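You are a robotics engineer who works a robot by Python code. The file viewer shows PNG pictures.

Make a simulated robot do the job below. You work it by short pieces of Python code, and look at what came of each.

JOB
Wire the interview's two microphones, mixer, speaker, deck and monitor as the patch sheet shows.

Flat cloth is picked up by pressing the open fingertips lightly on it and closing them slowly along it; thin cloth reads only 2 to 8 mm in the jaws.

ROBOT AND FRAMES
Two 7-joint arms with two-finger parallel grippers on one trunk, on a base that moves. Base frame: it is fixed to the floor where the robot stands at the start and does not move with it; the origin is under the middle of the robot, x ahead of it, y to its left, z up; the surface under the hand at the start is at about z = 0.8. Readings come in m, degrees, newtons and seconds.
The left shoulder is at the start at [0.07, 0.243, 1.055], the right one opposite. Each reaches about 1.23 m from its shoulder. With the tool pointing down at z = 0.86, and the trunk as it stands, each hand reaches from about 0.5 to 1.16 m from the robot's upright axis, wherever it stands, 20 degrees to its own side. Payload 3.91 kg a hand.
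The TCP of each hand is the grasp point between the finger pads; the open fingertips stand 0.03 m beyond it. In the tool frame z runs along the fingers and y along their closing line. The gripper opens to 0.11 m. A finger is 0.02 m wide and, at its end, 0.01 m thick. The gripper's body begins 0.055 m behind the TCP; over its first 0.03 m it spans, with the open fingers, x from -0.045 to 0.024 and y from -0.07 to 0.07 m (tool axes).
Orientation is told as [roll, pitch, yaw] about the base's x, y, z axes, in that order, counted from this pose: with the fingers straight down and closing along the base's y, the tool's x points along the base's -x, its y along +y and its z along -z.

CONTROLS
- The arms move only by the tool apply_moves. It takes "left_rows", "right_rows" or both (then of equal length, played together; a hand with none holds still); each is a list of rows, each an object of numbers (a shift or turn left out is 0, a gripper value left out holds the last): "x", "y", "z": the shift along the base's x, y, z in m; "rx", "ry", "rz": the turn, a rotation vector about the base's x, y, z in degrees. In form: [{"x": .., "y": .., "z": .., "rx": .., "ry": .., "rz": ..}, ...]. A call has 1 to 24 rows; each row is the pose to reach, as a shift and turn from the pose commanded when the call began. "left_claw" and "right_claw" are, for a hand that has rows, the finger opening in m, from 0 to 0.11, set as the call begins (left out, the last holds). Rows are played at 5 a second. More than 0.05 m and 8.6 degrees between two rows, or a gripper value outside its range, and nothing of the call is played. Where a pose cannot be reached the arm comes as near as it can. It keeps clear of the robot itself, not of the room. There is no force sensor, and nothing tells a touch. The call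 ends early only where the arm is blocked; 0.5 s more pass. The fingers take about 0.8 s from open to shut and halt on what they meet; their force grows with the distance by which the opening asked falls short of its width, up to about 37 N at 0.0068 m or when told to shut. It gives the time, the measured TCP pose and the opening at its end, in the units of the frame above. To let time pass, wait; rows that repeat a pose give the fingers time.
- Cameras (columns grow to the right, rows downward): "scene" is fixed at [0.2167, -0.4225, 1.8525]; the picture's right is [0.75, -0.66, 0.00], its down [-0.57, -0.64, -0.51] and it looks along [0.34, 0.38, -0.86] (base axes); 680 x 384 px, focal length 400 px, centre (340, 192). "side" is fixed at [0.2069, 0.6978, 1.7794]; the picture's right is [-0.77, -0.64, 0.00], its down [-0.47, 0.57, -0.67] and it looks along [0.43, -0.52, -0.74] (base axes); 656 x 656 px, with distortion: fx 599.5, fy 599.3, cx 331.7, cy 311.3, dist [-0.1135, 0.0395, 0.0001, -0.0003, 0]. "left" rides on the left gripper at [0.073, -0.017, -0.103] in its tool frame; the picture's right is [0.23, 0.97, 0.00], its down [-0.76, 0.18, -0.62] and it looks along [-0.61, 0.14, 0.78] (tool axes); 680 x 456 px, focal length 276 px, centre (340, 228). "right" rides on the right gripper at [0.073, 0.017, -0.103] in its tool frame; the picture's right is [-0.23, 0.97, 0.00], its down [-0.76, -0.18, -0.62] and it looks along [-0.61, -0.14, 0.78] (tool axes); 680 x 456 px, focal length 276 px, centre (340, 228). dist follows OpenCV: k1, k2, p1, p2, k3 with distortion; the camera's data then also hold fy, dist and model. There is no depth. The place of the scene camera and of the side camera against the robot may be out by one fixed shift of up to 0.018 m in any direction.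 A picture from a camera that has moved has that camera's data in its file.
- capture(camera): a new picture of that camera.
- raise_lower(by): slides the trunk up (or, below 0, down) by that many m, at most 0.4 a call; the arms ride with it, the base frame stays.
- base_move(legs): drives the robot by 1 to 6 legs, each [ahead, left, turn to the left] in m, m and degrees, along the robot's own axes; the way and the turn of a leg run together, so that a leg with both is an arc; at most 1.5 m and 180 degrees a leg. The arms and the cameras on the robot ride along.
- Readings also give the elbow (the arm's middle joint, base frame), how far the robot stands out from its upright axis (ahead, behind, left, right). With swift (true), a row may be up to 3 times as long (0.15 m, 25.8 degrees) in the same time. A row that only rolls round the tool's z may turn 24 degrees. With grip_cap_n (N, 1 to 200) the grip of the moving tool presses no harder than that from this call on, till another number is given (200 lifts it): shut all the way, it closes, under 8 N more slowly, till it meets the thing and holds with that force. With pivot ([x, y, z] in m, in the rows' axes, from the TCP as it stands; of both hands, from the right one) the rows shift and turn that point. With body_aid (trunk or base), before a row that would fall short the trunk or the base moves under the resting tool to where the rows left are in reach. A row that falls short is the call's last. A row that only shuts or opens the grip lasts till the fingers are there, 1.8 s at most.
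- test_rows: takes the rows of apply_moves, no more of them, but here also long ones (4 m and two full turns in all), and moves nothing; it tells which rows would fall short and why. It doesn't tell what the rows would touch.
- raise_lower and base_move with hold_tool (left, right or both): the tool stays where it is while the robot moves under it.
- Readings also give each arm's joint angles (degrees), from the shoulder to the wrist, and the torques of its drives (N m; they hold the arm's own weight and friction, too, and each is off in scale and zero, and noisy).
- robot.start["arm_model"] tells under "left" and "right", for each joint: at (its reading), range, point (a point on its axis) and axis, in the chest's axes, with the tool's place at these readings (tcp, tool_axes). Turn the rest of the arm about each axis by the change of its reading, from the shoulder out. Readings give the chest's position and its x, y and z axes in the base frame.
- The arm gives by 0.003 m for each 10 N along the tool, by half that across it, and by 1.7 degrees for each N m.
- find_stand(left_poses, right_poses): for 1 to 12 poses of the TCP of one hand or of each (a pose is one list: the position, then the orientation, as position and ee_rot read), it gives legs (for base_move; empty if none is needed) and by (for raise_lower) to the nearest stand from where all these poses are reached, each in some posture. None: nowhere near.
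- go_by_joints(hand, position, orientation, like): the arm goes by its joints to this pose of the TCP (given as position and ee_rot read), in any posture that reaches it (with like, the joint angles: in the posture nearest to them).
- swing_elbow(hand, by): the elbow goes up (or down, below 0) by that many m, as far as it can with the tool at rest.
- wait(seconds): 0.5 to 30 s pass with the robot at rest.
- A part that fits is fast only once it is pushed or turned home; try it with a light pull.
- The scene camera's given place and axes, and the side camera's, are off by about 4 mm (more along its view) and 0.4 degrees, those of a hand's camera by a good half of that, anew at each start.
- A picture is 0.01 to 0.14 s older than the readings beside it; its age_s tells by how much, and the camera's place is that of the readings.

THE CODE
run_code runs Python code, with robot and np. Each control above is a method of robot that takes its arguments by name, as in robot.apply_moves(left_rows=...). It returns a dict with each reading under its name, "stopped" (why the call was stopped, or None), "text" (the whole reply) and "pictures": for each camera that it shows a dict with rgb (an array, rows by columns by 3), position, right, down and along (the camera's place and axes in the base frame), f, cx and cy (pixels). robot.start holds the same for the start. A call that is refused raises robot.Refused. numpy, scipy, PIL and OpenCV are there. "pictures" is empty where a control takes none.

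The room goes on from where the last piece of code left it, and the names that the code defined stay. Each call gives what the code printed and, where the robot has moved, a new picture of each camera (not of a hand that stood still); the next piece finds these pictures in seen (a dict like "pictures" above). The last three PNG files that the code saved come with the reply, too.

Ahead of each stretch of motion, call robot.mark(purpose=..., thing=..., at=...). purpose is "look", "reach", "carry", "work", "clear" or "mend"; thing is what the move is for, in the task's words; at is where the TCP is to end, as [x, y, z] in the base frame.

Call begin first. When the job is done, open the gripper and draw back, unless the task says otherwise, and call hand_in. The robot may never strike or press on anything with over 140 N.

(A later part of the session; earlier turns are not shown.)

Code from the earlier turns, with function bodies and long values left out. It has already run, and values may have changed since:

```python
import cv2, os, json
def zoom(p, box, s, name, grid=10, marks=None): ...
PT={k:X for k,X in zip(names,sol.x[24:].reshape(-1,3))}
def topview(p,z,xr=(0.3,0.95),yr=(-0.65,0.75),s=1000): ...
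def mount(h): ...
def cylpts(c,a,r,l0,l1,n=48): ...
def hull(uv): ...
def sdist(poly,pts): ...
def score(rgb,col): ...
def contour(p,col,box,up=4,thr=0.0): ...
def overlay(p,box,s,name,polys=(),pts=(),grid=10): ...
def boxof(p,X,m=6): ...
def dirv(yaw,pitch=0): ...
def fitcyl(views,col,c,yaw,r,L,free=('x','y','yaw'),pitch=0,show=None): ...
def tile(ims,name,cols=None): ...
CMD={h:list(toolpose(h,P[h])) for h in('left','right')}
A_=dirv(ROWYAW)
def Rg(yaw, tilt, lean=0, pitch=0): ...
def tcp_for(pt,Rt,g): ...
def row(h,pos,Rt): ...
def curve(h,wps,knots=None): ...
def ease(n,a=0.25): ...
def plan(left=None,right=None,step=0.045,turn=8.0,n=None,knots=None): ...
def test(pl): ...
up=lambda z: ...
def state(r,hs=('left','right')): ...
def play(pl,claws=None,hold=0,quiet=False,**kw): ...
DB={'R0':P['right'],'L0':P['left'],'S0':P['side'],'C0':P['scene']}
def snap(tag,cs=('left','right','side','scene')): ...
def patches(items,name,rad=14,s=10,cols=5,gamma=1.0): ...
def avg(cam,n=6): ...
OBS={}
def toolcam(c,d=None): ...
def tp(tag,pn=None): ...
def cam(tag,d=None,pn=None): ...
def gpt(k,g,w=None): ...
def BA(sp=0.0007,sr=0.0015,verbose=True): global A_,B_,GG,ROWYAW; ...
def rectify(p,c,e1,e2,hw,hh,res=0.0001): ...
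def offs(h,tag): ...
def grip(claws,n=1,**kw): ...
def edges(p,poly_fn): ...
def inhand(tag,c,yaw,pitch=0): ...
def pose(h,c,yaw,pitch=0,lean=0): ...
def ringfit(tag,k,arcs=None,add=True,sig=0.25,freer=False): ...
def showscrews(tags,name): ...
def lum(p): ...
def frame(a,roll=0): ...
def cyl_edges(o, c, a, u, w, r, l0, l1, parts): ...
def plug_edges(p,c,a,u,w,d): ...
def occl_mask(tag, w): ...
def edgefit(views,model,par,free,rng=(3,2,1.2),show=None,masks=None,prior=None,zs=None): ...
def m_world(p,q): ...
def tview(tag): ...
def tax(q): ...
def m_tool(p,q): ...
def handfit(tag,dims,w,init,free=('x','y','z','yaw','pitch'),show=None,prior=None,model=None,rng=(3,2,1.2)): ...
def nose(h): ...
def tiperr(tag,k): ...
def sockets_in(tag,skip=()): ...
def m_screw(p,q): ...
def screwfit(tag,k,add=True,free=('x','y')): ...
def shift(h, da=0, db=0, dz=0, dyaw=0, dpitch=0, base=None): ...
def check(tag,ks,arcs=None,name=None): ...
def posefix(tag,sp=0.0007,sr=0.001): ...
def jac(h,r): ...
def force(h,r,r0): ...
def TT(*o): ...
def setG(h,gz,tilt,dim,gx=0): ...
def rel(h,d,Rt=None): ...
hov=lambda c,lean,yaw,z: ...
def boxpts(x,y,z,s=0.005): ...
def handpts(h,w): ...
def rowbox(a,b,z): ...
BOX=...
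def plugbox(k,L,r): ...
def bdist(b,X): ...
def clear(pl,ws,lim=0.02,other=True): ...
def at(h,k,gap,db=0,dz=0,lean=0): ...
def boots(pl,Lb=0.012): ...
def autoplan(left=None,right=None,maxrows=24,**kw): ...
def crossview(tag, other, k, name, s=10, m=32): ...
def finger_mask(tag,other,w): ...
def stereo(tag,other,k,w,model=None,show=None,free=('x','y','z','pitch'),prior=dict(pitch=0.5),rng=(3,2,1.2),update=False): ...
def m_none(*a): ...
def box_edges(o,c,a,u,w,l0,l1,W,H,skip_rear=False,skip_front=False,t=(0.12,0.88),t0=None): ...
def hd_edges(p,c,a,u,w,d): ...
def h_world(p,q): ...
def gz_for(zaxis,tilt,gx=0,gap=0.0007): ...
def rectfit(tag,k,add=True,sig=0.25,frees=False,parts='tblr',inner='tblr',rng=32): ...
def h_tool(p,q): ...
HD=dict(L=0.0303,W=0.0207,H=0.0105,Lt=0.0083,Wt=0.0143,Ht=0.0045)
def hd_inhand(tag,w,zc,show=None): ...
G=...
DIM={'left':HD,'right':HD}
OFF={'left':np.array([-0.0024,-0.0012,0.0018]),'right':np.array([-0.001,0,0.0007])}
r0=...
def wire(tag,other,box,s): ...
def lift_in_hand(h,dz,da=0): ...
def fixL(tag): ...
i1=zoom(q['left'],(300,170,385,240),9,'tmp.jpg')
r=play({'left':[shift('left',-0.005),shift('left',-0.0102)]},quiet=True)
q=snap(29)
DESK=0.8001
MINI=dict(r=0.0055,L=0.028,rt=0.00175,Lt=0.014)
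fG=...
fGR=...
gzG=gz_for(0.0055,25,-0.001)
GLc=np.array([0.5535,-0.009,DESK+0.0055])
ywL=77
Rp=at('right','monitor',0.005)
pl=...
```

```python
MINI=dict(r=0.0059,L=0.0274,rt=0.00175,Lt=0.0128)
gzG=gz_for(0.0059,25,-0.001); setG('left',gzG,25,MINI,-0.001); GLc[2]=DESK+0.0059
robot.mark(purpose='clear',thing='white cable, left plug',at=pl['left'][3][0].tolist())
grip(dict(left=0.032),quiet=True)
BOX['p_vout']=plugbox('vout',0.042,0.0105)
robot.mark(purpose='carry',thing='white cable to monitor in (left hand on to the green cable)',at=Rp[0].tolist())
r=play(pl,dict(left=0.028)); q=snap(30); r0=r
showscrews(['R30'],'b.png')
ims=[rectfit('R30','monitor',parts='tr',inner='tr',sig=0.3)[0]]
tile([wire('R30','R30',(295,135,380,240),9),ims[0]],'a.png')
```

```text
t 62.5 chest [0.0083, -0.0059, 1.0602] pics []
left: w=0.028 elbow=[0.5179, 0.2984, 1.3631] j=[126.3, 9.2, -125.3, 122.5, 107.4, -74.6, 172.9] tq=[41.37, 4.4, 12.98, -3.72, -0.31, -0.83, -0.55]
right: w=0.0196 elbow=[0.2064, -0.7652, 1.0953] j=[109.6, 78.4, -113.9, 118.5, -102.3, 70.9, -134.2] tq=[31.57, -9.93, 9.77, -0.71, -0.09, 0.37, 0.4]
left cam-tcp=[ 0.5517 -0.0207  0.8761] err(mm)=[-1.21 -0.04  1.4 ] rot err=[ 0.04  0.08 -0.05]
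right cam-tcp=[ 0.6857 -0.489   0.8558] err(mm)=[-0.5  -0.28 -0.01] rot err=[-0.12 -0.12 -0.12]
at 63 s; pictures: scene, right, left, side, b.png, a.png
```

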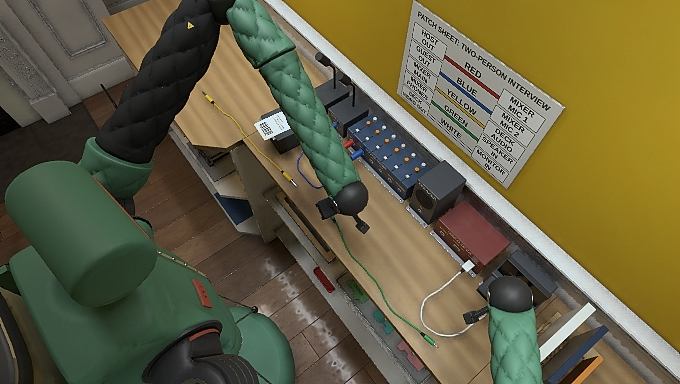

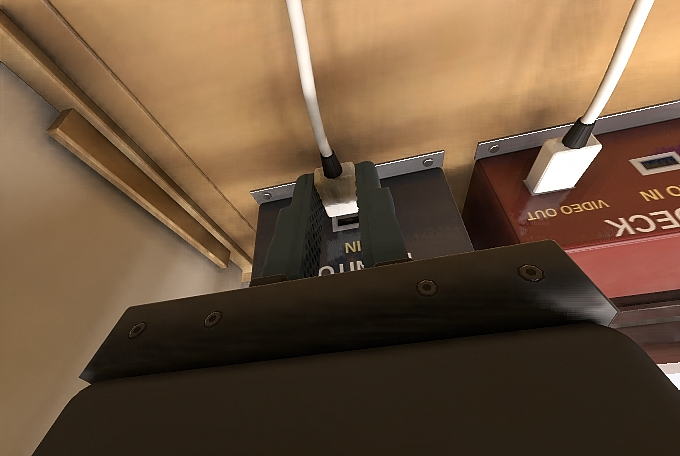

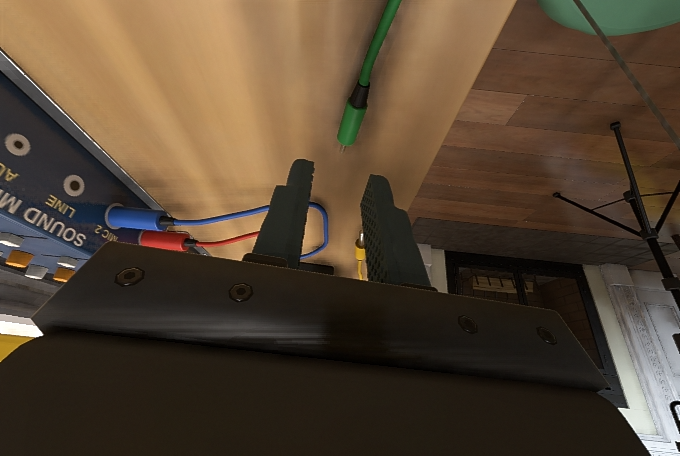

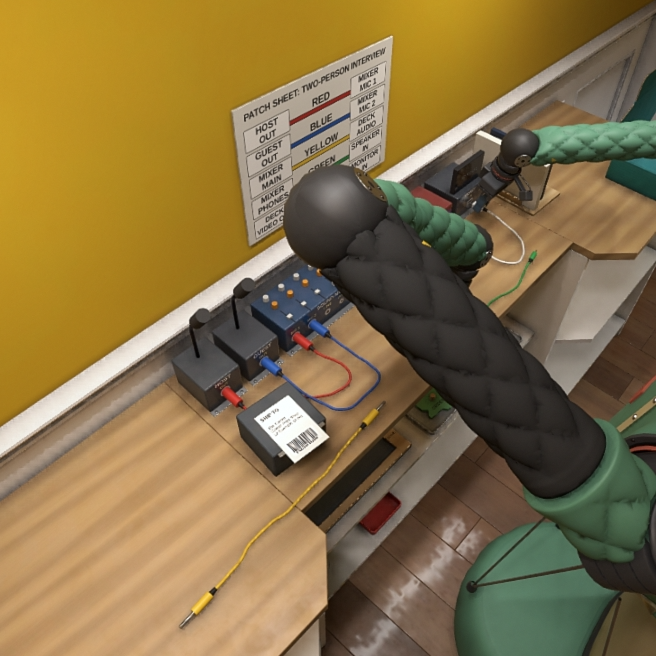

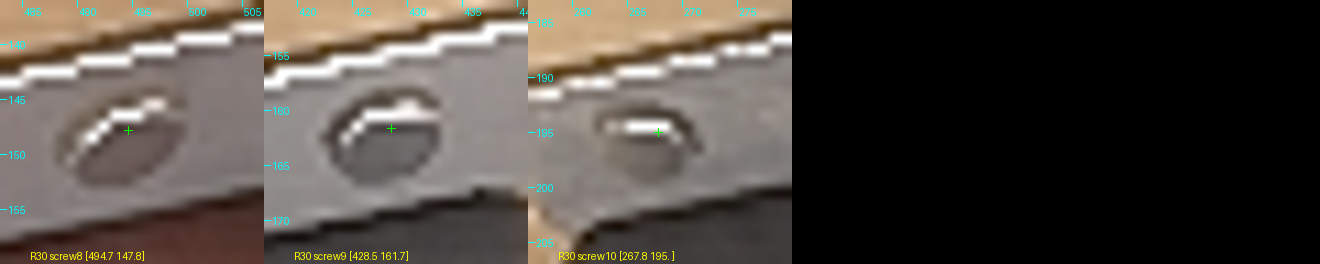

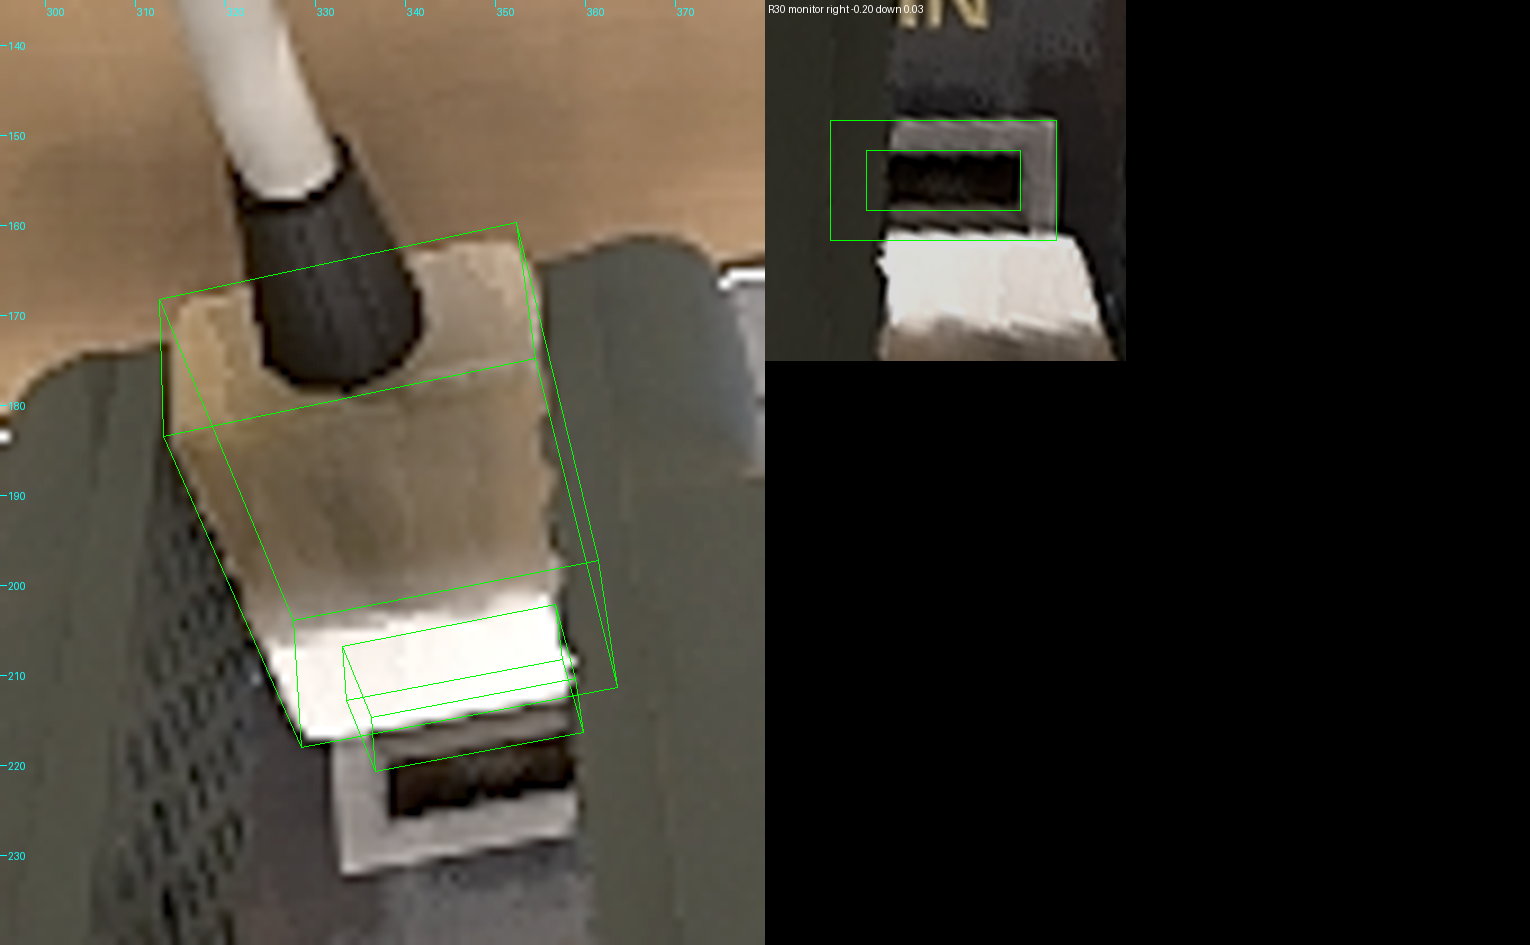

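```python
for k,v in {('R30','screw8'):(494.0,148.3),('R30','screw9'):(427.8,162.4),('R30','screw10'):(267.0,195.8)}.items(): OBS[k]=(*v,0.4)
im=rectfit('R30','vin',parts='tbr',inner='tbr',sig=0.3)[0]; posefix('R30'); eR=tiperr('R30','monitor')
sv=(G['left'],DIM['left']); t,Rt=tp('L29'); DIM['left']=HD
G['left']=(Rt.T@(PT['vout']-A_*(HD['L']/2)-t),Rt.T@A_); print('seated left in hand',G['left'],'right',G['right'])
i1=wire('L29','L29',(300,130,385,240),9); i3=wire('R29','L29',(545,90,680,210),7)
G['left'],DIM['left']=sv
tile([i1,wire('R30','R30',(295,135,380,245),9)],'a.png'); tile([i3,wire('L26','R26',(0,40,110,170),7)],'b.png')
```

```text
R30 pose fix [-0.5   0.26  0.2   0.45 -0.01  0.28] rms 1.07
R30 monitor: tip along -4.96 left 0.09 up -0.75 mm; axis yaw -0.10 pitch 0.12
seated left in hand (array([-0.    , -0.0001,  0.0266]), array([-0.9512,  0.0047,  0.3087])) right (array([-0.0024,  0.    ,  0.0266]), array([-0.9511,  0.    ,  0.309 ]))
at 63 s; pictures: a.png, b.png
```

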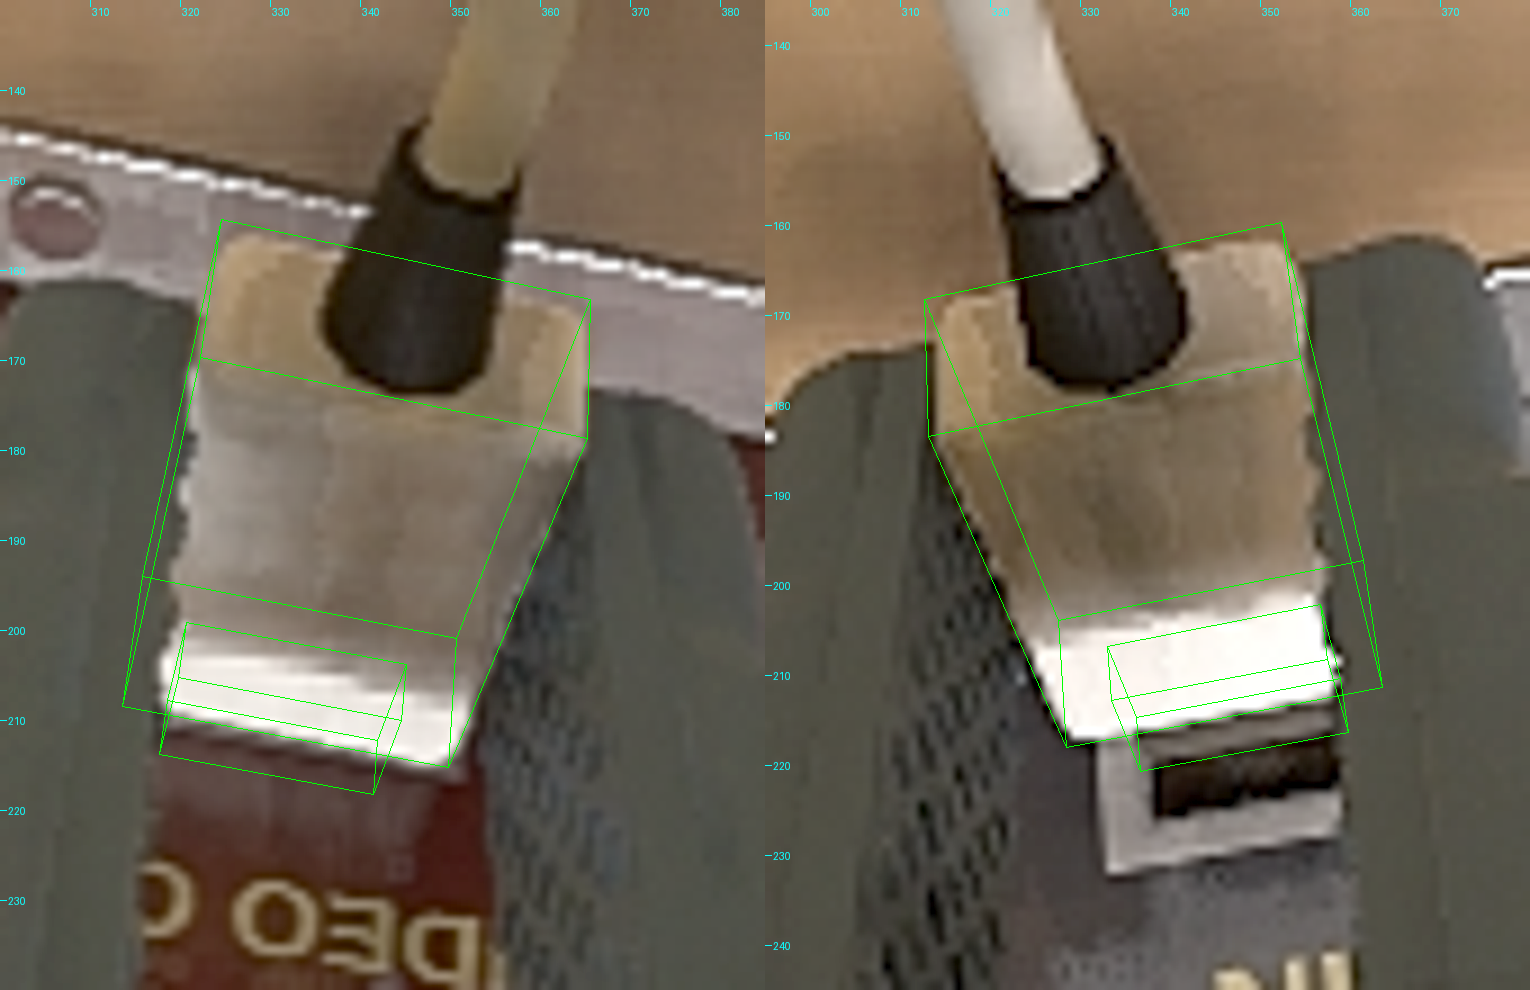

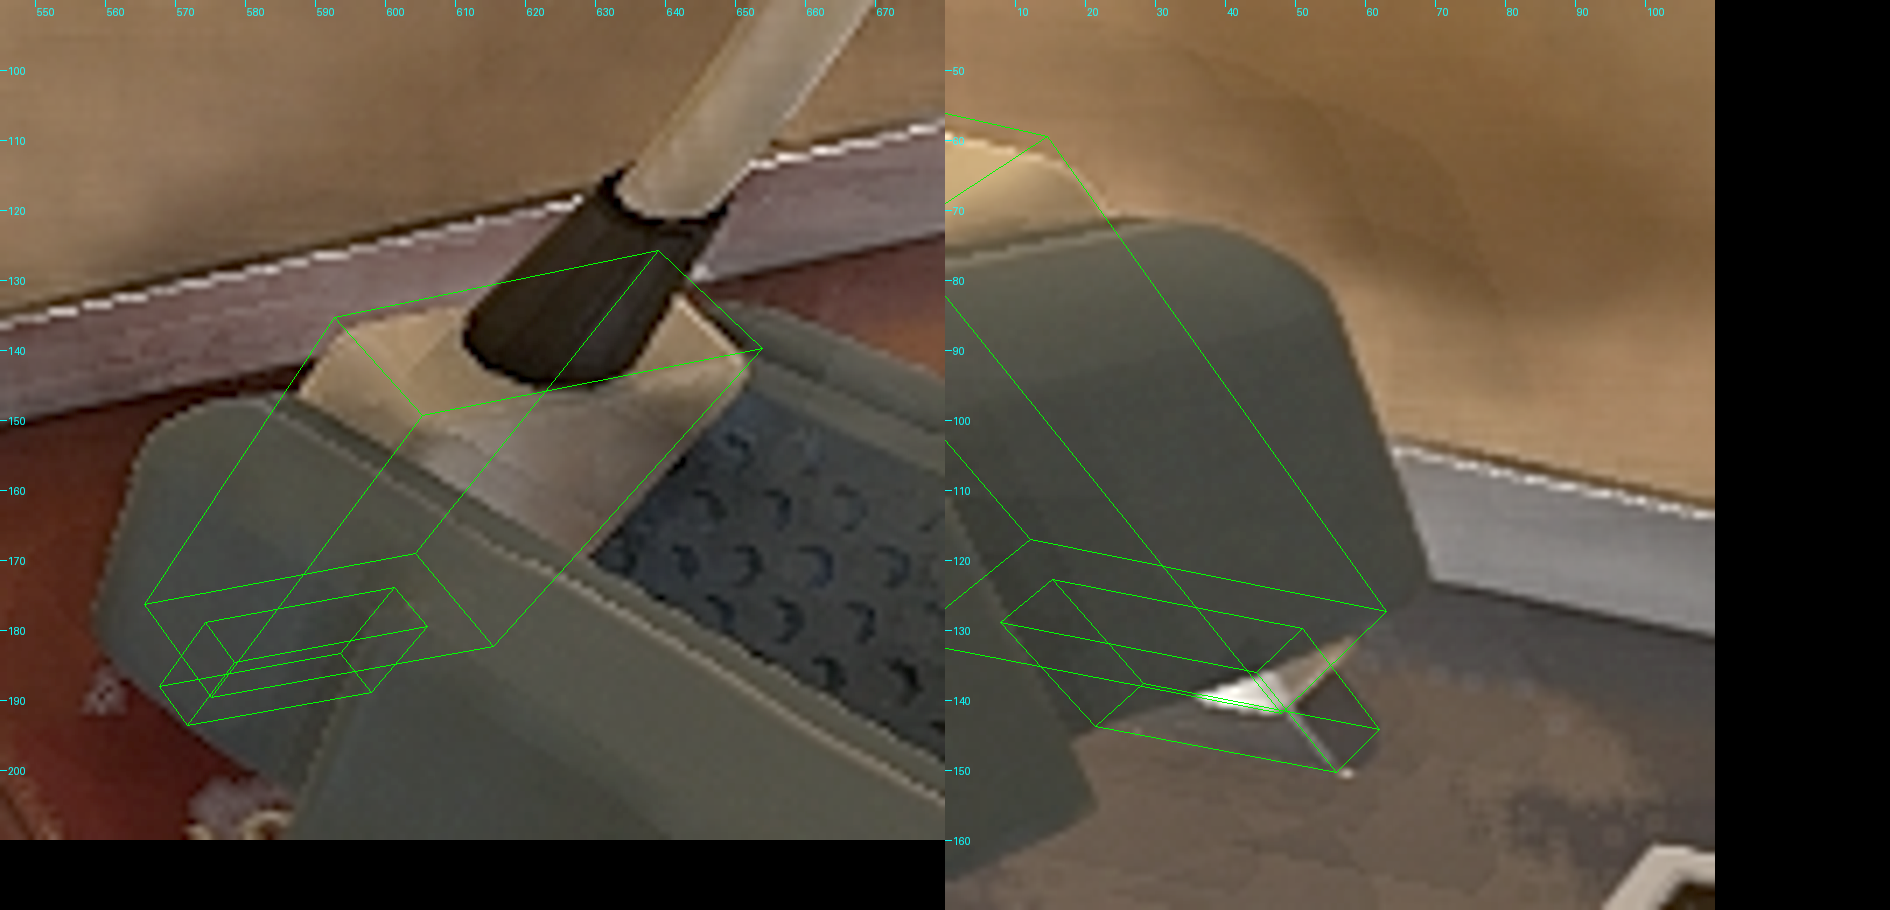

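```python
robot.mark(purpose='work',thing='white cable into monitor in',at=shift('right',0.0135)[0].tolist())
R_a=shift('right',0.002,-0.0001,0.0009,0.1,0.1)
r=play({'right':[R_a]+[shift('right',d,base=R_a) for d in(0.0012,0.0035,0.006,0.0085)]},quiet=True); q=snap(31,('right',)); F=force('right',r,r0); print(F)
def fixR(tag):
    ims=[rectfit(tag,'monitor',parts='tr',inner='',sig=0.4)[0]] if tag=='R31' else []
    ims+=[rectfit(tag,'vin',parts='tbr',inner='tbr',sig=0.3)[0]]; posefix(tag); return ims
ims=fixR('R31'); e=tiperr('R31','monitor'); i1=zoom(q['right'],(300,170,385,240),9,'tmp.jpg')
tile([i1]+ims,'a.png')
```

```text
right cam-tcp=[ 0.6929 -0.4904  0.8564] err(mm)=[-3.66 -0.83 -0.22] rot err=[ 0.04  0.33 -0.15]
[ 7.1 -4.4  3. ]
R31 pose fix [ 0.66  1.81  0.1   0.09 -0.04 -0.04] rms 0.36
R31 monitor: tip along 3.29 left 0.86 up -0.42 mm; axis yaw -0.05 pitch -0.23
at 64 s; pictures: scene, right, side
```

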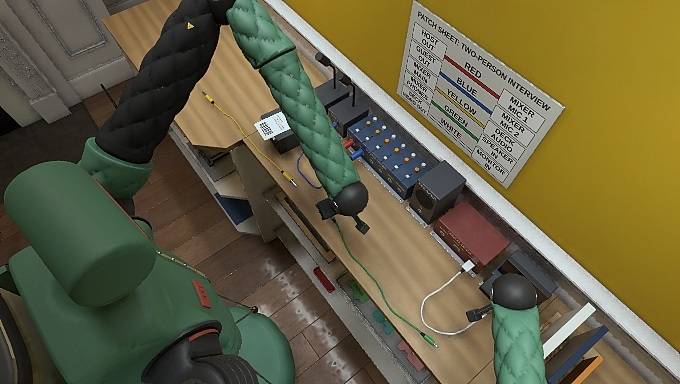

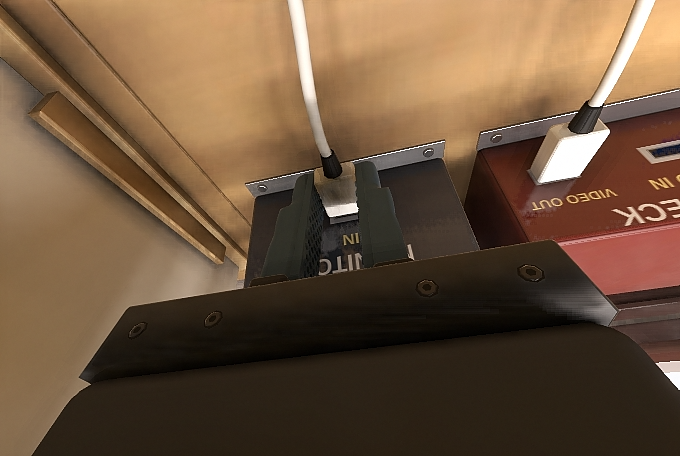

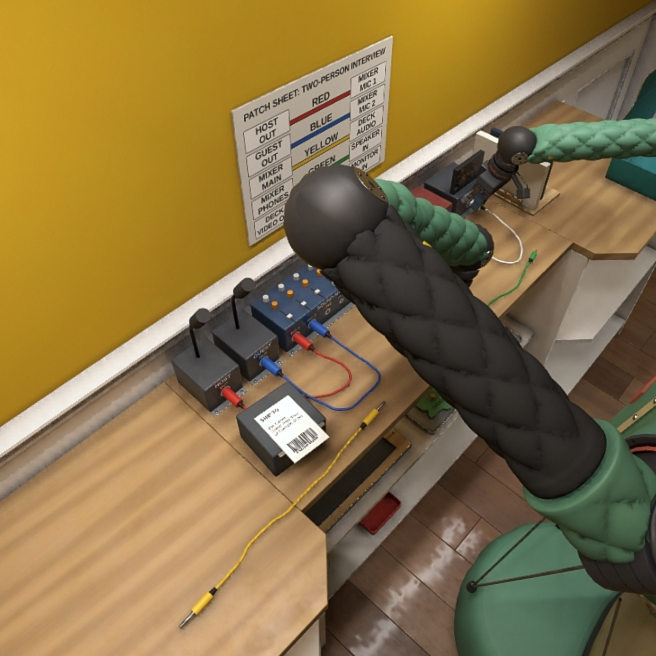

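View /workdir/runs/start0/a.png

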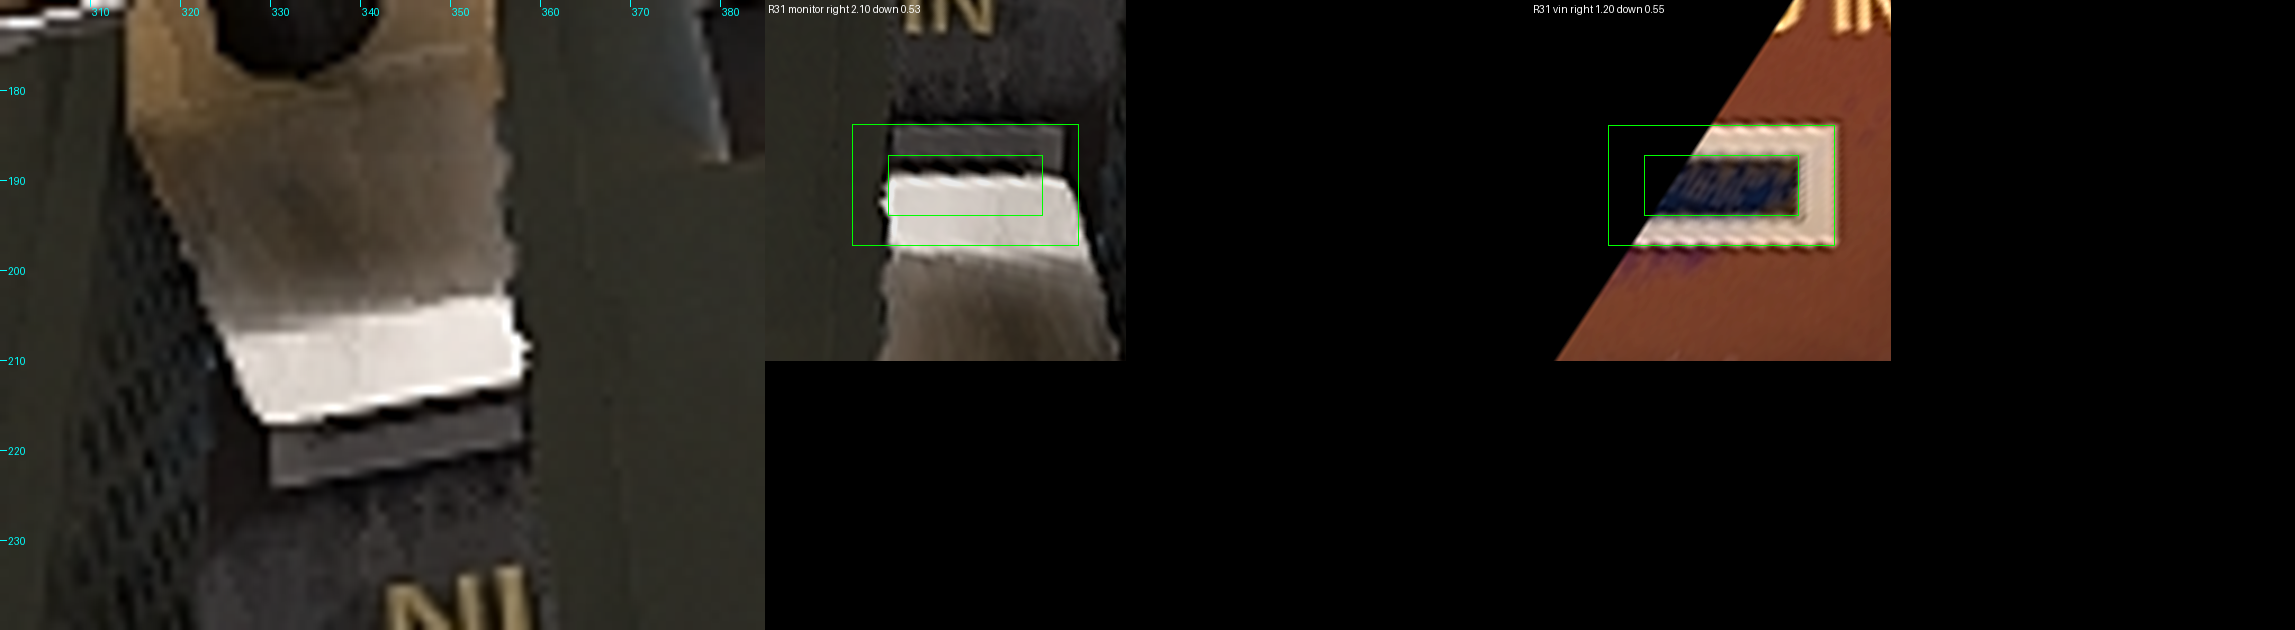

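```python
del OBS[('R31','monitor')]
r=play({'right':[shift('right',d) for d in(0.003,0.0065,0.0095,0.0115)]},quiet=True); q=snap(32,('right',)); print(force('right',r,r0)); i1=zoom(q['right'],(300,170,385,240),6,'tmp.jpg')
r=play({'right':[shift('right',0.0015)]},quiet=True); q=snap(33,('right',)); print(force('right',r,r0)); i2=zoom(q['right'],(300,170,385,240),6,'tmp.jpg')
def imshift(a,b,box):
    f=lambda t: DB[t]['rgb'][box[1]:box[3],box[0]:box[2]].mean(2).astype(np.float32)
    w=np.eye(2,3,dtype=np.float32); cv2.findTransformECC(f(a),f(b),w,cv2.MOTION_TRANSLATION); return w[:,2]
print('screw moved px',imshift('R32','R33',(410,135,445,165)))
r=play({'right':[shift('right',-0.005),shift('right',-0.0105)]},quiet=True); q=snap(34); print(force('right',r,r0)); i3=zoom(q['right'],(300,170,385,240),6,'tmp.jpg')
print('screw moved px',imshift('R33','R34',(410,135,445,165)))
tile([i1,i2,i3],'a.png')
topview(cam('C34'),0.806,(0.42,0.8),(-0.62,0.1),2000).save('b.png')
```

```text
right cam-tcp=[ 0.6983 -0.4912  0.8578] err(mm)=[-9.73 -0.93  1.23] rot err=[ 0.25  1.47 -0.33]
[30.4 -2.6  4.6]
right cam-tcp=[ 0.6988 -0.4893  0.8568] err(mm)=[-10.8    1.12   0.2 ] rot err=[ 0.09  1.7  -0.24]
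[35.4 -3.9  4.8]
screw moved px [0.1158 0.0774]
left cam-tcp=[ 0.5513 -0.0205  0.8761] err(mm)=[-1.68  0.12  1.39] rot err=[-0.01  0.16  0.04]
right cam-tcp=[ 0.6987 -0.4893  0.8572] err(mm)=[-0.4   0.45  0.61] rot err=[-0.12  0.52 -0.36]
[8.6 1.3 0.6]
screw moved px [-0.1927 -0.3337]
at 66 s; pictures: scene, right, side, a.png, b.png
```

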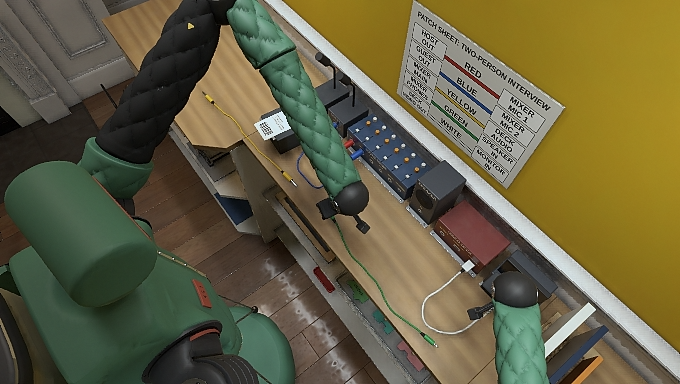

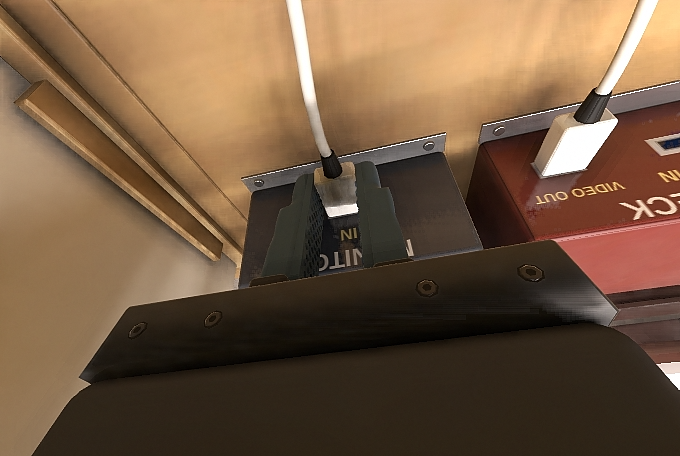

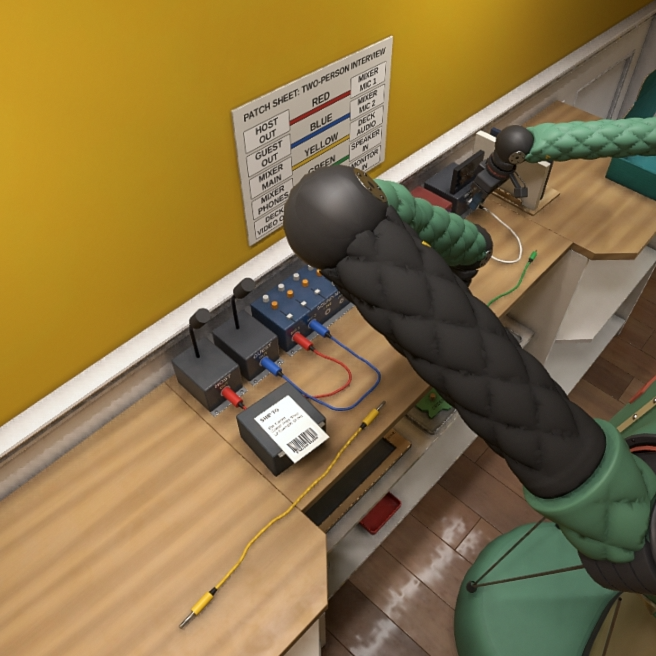

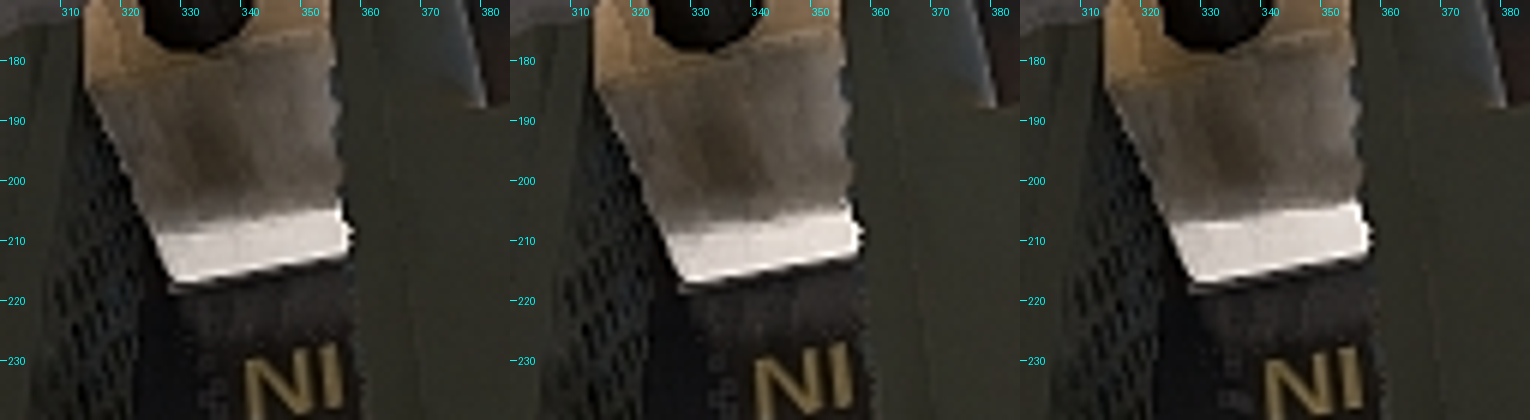

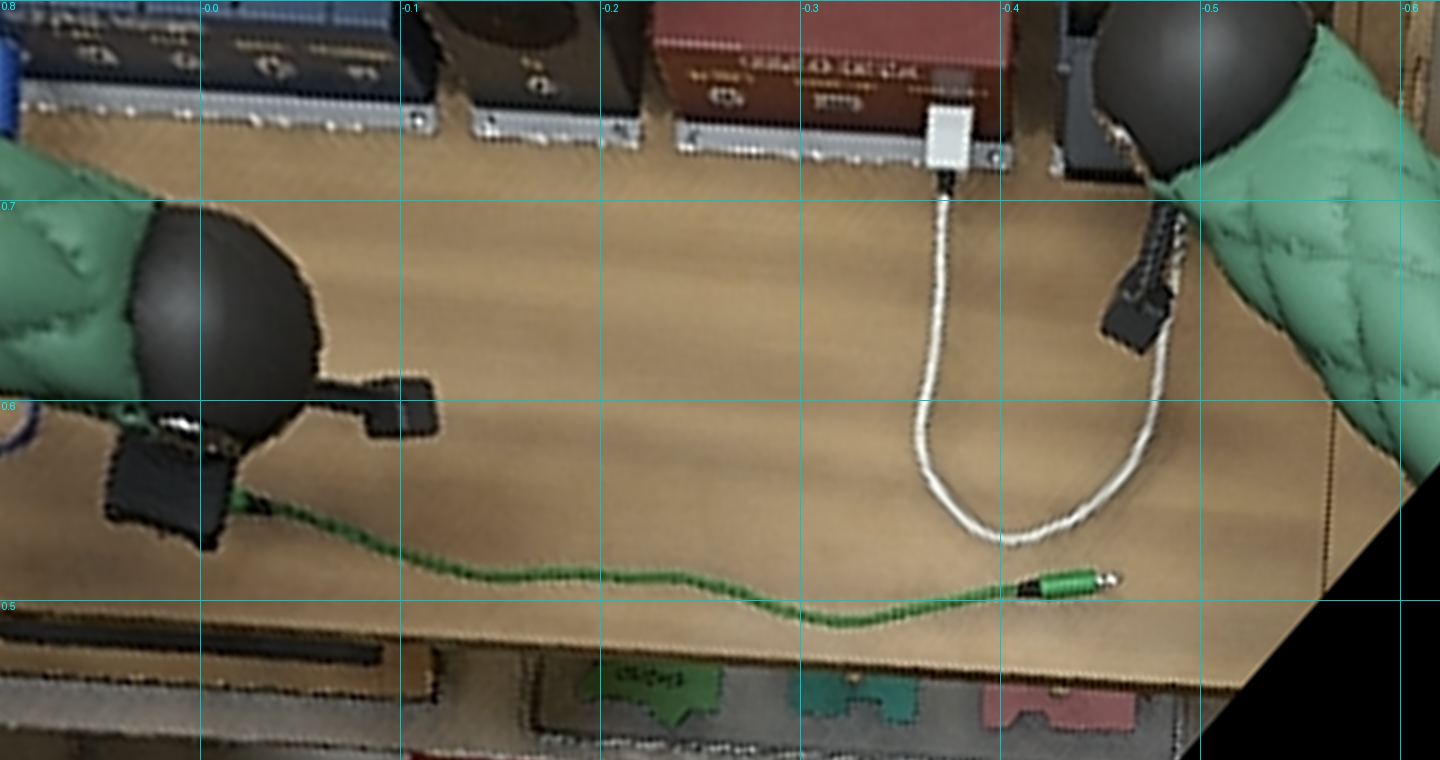

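```python
r=play({'right':[shift('right',-0.0035)]},quiet=True); q=snap(35,('right',)); print(force('right',r,r0)); sh=imshift('R33','R35',(410,135,445,165)); print('screw moved px',sh)
fGR=edgefit([cam('C34'),cam('S34')],m_world,dict(x=0.509,y=-0.434,z=DESK+0.0059,yaw=-85,pitch=0,**MINI),('x','y','yaw'),rng=(2,1.2),show='a.png',zs=12); print(fGR)
fGL=edgefit([cam('L34')],m_world,dict(x=0.5535,y=-0.009,z=DESK+0.0059,yaw=77,pitch=0,**MINI),('x','y','yaw'),rng=(6,4,3,2,1.2),show='b.png',zs=8); print(fGL)
setG('right',gzG,25,MINI,-0.001); BOX['p_mon']=plugbox('monitor',0.042,0.0105)
GRc=np.array([fGR[0]['x'],fGR[0]['y'],DESK+0.0059]); ywR=fGR[0]['yaw']
pl=autoplan(right=[rel('right',[-0.018,0.001,0.035]),pose('right',(0.64,-0.475,0.875),-18),pose('right',(0.53,-0.44,0.87),-72),pose('right',GRc+up(0.045),ywR)],step=0.045,turn=8.3)
print(len(pl['right']),test(pl)); clear(pl,dict(left=0.028,right=0.032))
print(robot.test_rows(right_rows=[row('right',*x) for x in(pl['right'][6],pl['right'][-1],pose('right',GRc,ywR))])['text'])
```

```text
right cam-tcp=[ 0.6986 -0.4901  0.8564] err(mm)=[ 2.96 -0.59 -0.25] rot err=[-0.06 -0.21 -0.36]
[-5.3  0.   0.8]
screw moved px [ 0.0471 -0.552 ]
({'x': 0.50701, 'y': -0.43288, 'z': 0.806, 'yaw': -83.30173, 'pitch': 0.0, 'r': 0.0059, 'L': 0.0274, 'rt': 0.00175, 'Lt': 0.0128}, 0.18)
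({'x': 0.54951, 'y': -0.01095, 'z': 0.806, 'yaw': 76.76166, 'pitch': 0.0, 'r': 0.0059, 'L': 0.0274, 'rt': 0.00175, 'Lt': 0.0128}, 0.14)
16 every row is in reach
clearances mm (row): {'right finger deck': (np.float64(15.6), 0), 'right finger p_mon': (np.float64(5.1), 0)}
every row is in reach
at 66 s; pictures: scene, side, a.png, b.png
```

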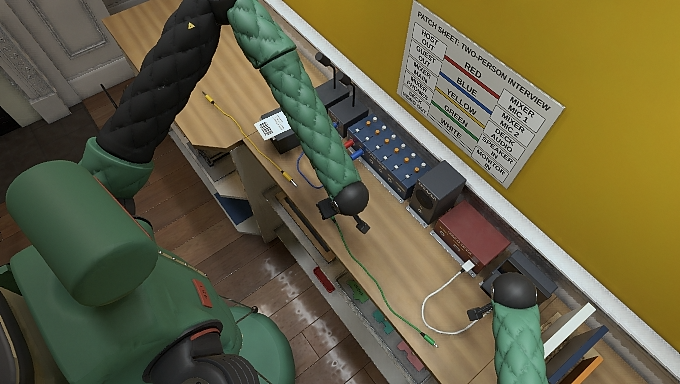

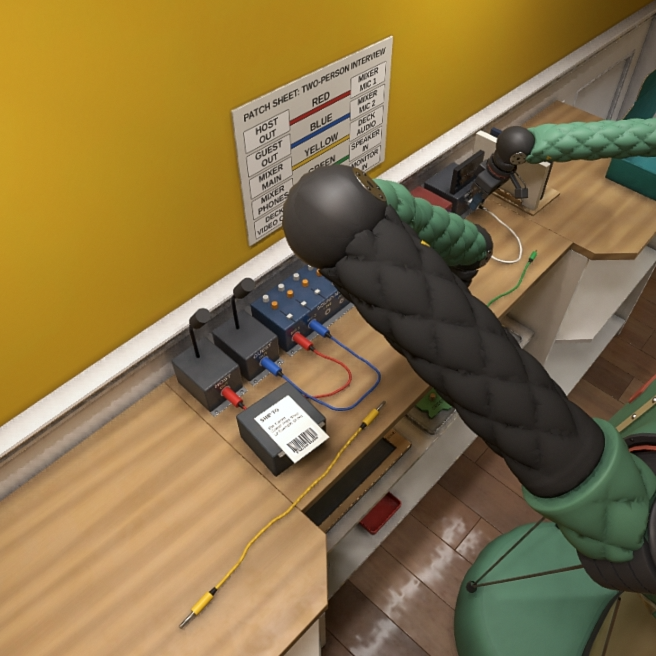

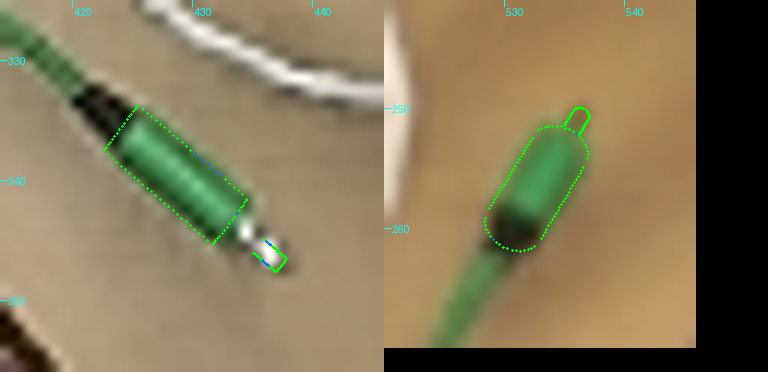

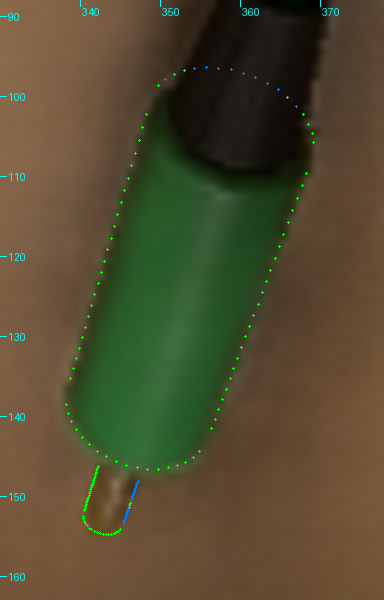

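```python
robot.mark(purpose='clear',thing='white cable, right plug',at=pl['right'][3][0].tolist())
grip(dict(right=0.032),quiet=True)
robot.mark(purpose='reach',thing='green cable, both plugs',at=pose('right',GRc,ywR)[0].tolist())
r=play(pl); q=snap(36)
fGR=edgefit([cam('R36')],m_world,dict(x=GRc[0],y=GRc[1],z=GRc[2],yaw=ywR,pitch=0,**MINI),('x','y','yaw'),rng=(6,4,3,2,1.2),show='a.png',zs=8); print(fGR)
fGL=edgefit([cam('L36')],m_world,dict(x=0.5495,y=-0.011,z=GRc[2],yaw=77,pitch=0,**MINI),('x','y','yaw'),rng=(3,2,1.2)); print(fGL)
ims=[ringfit('L36',k,sig=0.25)[0] for k in('aux','line')]; tile(ims,'b.png'); print(offs('left','L36'),offs('right','R36'))
topview(cam('R36'),0.805,(0.45,0.6),(-0.5,-0.35),5000).save('c.png')
```

```text
t 71.0 chest [0.0079, -0.0047, 1.0576] pics []
right: w=0.0319 elbow=[0.2221, -0.7603, 1.1006] j=[111.0, 76.5, -113.2, 140.1, -103.9, 105.1, -35.4] tq=[27.8, -8.18, 7.22, -0.52, -0.43, 0.83, 0.29]
left cam-tcp=[ 0.5516 -0.0206  0.8772] err(mm)=[-1.37  0.07  2.53] rot err=[-0.05  0.17 -0.07]
right cam-tcp=[ 0.5048 -0.4202  0.876 ] err(mm)=[-1.7  -0.39  0.55] rot err=[ 0.04 -0.25  0.06]
({'x': 0.50736, 'y': -0.43324, 'z': 0.806, 'yaw': -83.20036, 'pitch': 0.0, 'r': 0.0059, 'L': 0.0274, 'rt': 0.00175, 'Lt': 0.0128}, 0.1)
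({'x': 0.55106, 'y': -0.01022, 'z': 0.806, 'yaw': 76.42916, 'pitch': 0.0, 'r': 0.0059, 'L': 0.0274, 'rt': 0.00175, 'Lt': 0.0128}, 0.18)
[-0.0014  0.0001  0.0025] [-0.0017 -0.0004  0.0006]
at 71 s; pictures: scene, right, side, a.png, b.png, c.png
```

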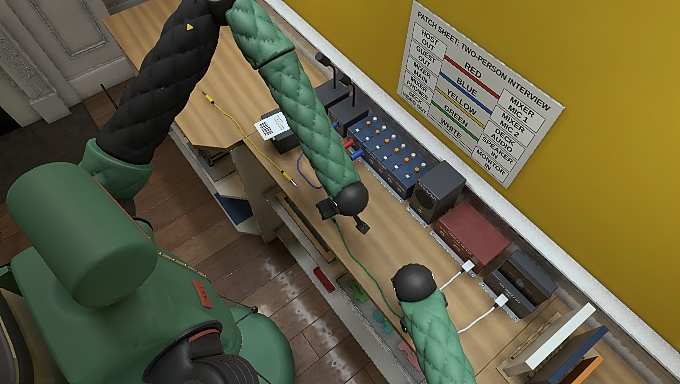

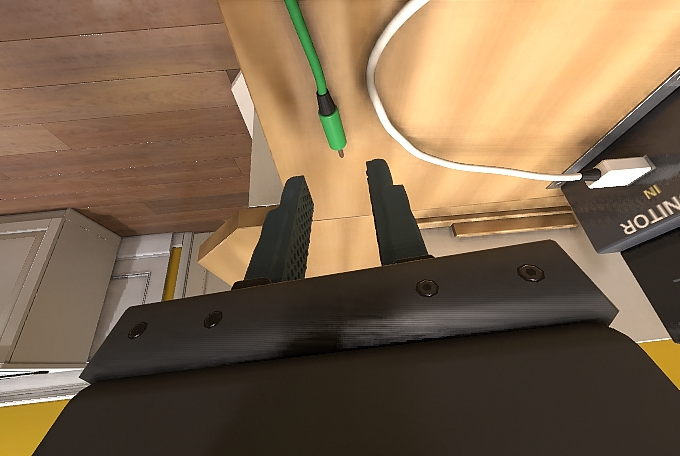

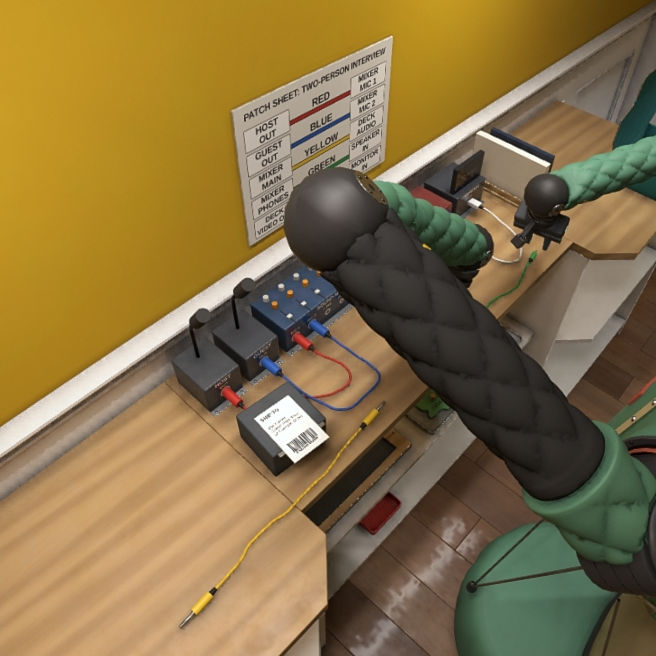

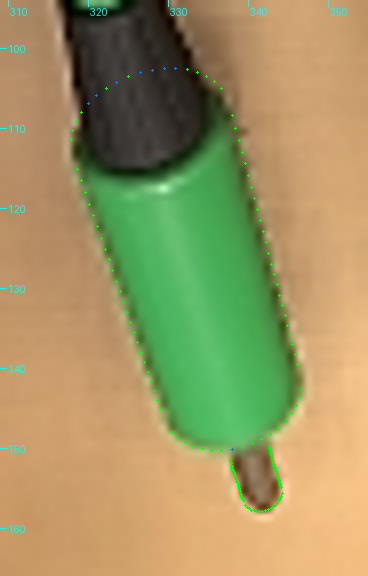

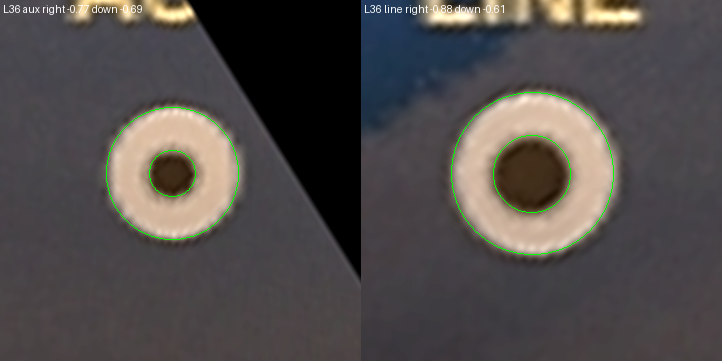

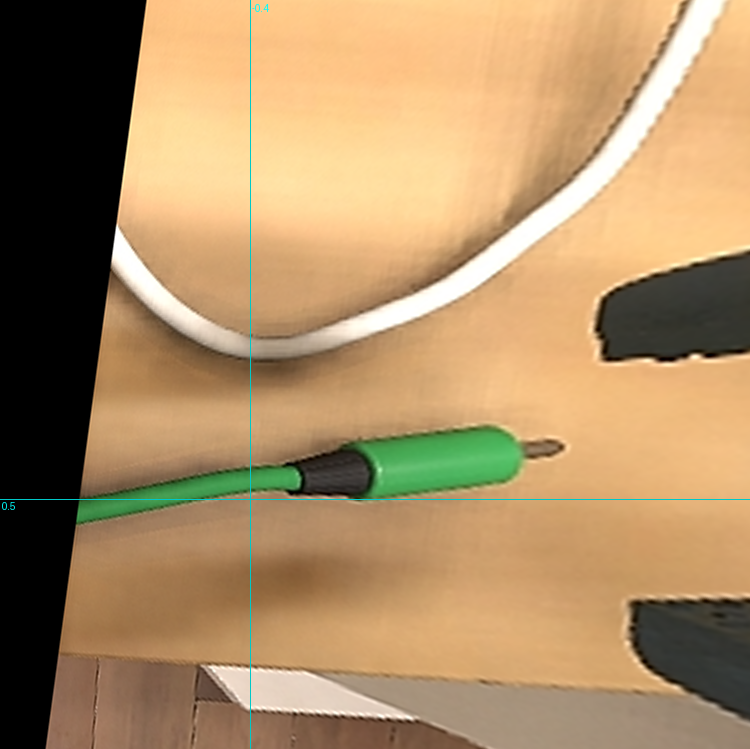

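```python
posefix('L36'); fGL=edgefit([cam('L36')],m_world,dict(x=0.551,y=-0.0105,z=GRc[2],yaw=76.5,pitch=0,**MINI),('x','y','yaw'),rng=(3,2,1.2))
OFF={'left':offs('left','L36'),'right':offs('right','R36')}
Lg=pose('left',(fGL[0]['x'],fGL[0]['y'],0.806),76.5); Rr=pose('right',(fGR[0]['x'],fGR[0]['y'],0.806),-83.2)
pl=plan(left=[(Lg[0]+up(0.018),Lg[1]),Lg],right=[(Rr[0]+up(0.018),Rr[1]),Rr],step=0.016)
r=play(pl,dict(left=0.024,right=0.024)); q=snap(37,('left','right'))
iniG=dict(x=-0.001,y=0,z=gzG,yaw=0,pitch=25); ok=True
for t in('L37','R37'):
    g,e2=handfit(t,MINI,0.024,iniG,('x','y','z','yaw'),rng=(4,3,2,1.2),show=t+'.png'); print(t,g,e2); ok&=abs(g['y'])<0.002
```

```text
L36 pose fix [ 0.15 -0.59 -0.69 -0.04  0.24 -0.3 ] rms 0.21
t 72.2 chest [0.0086, -0.0045, 1.0602] pics []
left: w=0.0238 elbow=[0.5072, 0.2383, 1.3828] j=[129.0, 2.0, -132.6, 122.4, 108.7, -64.5, 173.2] tq=[41.3, 6.3, 12.06, -4.14, -0.38, -0.65, -0.47]
right: w=0.0239 elbow=[0.2276, -0.7557, 1.0949] j=[107.1, 75.8, -116.1, 139.5, -108.8, 101.6, -33.8] tq=[25.84, -8.12, 6.46, -1.79, -0.2, 1.06, 0.18]
left cam-tcp=[ 0.5463 -0.024   0.833 ] err(mm)=[-3.04 -0.36  3.39] rot err=[ 0.16  0.06 -0.03]
right cam-tcp=[ 0.5054 -0.4202  0.8316] err(mm)=[-2.17 -0.23  0.71] rot err=[-0.06  0.01 -0.07]
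L37 {'x': -0.00332, 'y': -0.00017, 'z': 0.03285, 'yaw': 0.14794, 'pitch': 25.0, 'r': 0.0059, 'L': 0.0274, 'rt': 0.00175, 'Lt': 0.0128} 0.19
R37 {'x': -0.00258, 'y': -0.00026, 'z': 0.03125, 'yaw': 0.38067, 'pitch': 25.0, 'r': 0.0059, 'L': 0.0274, 'rt': 0.00175, 'Lt': 0.0128} 0.19
at 72 s; pictures: scene, right, left, side, L37.png, R37.png
```

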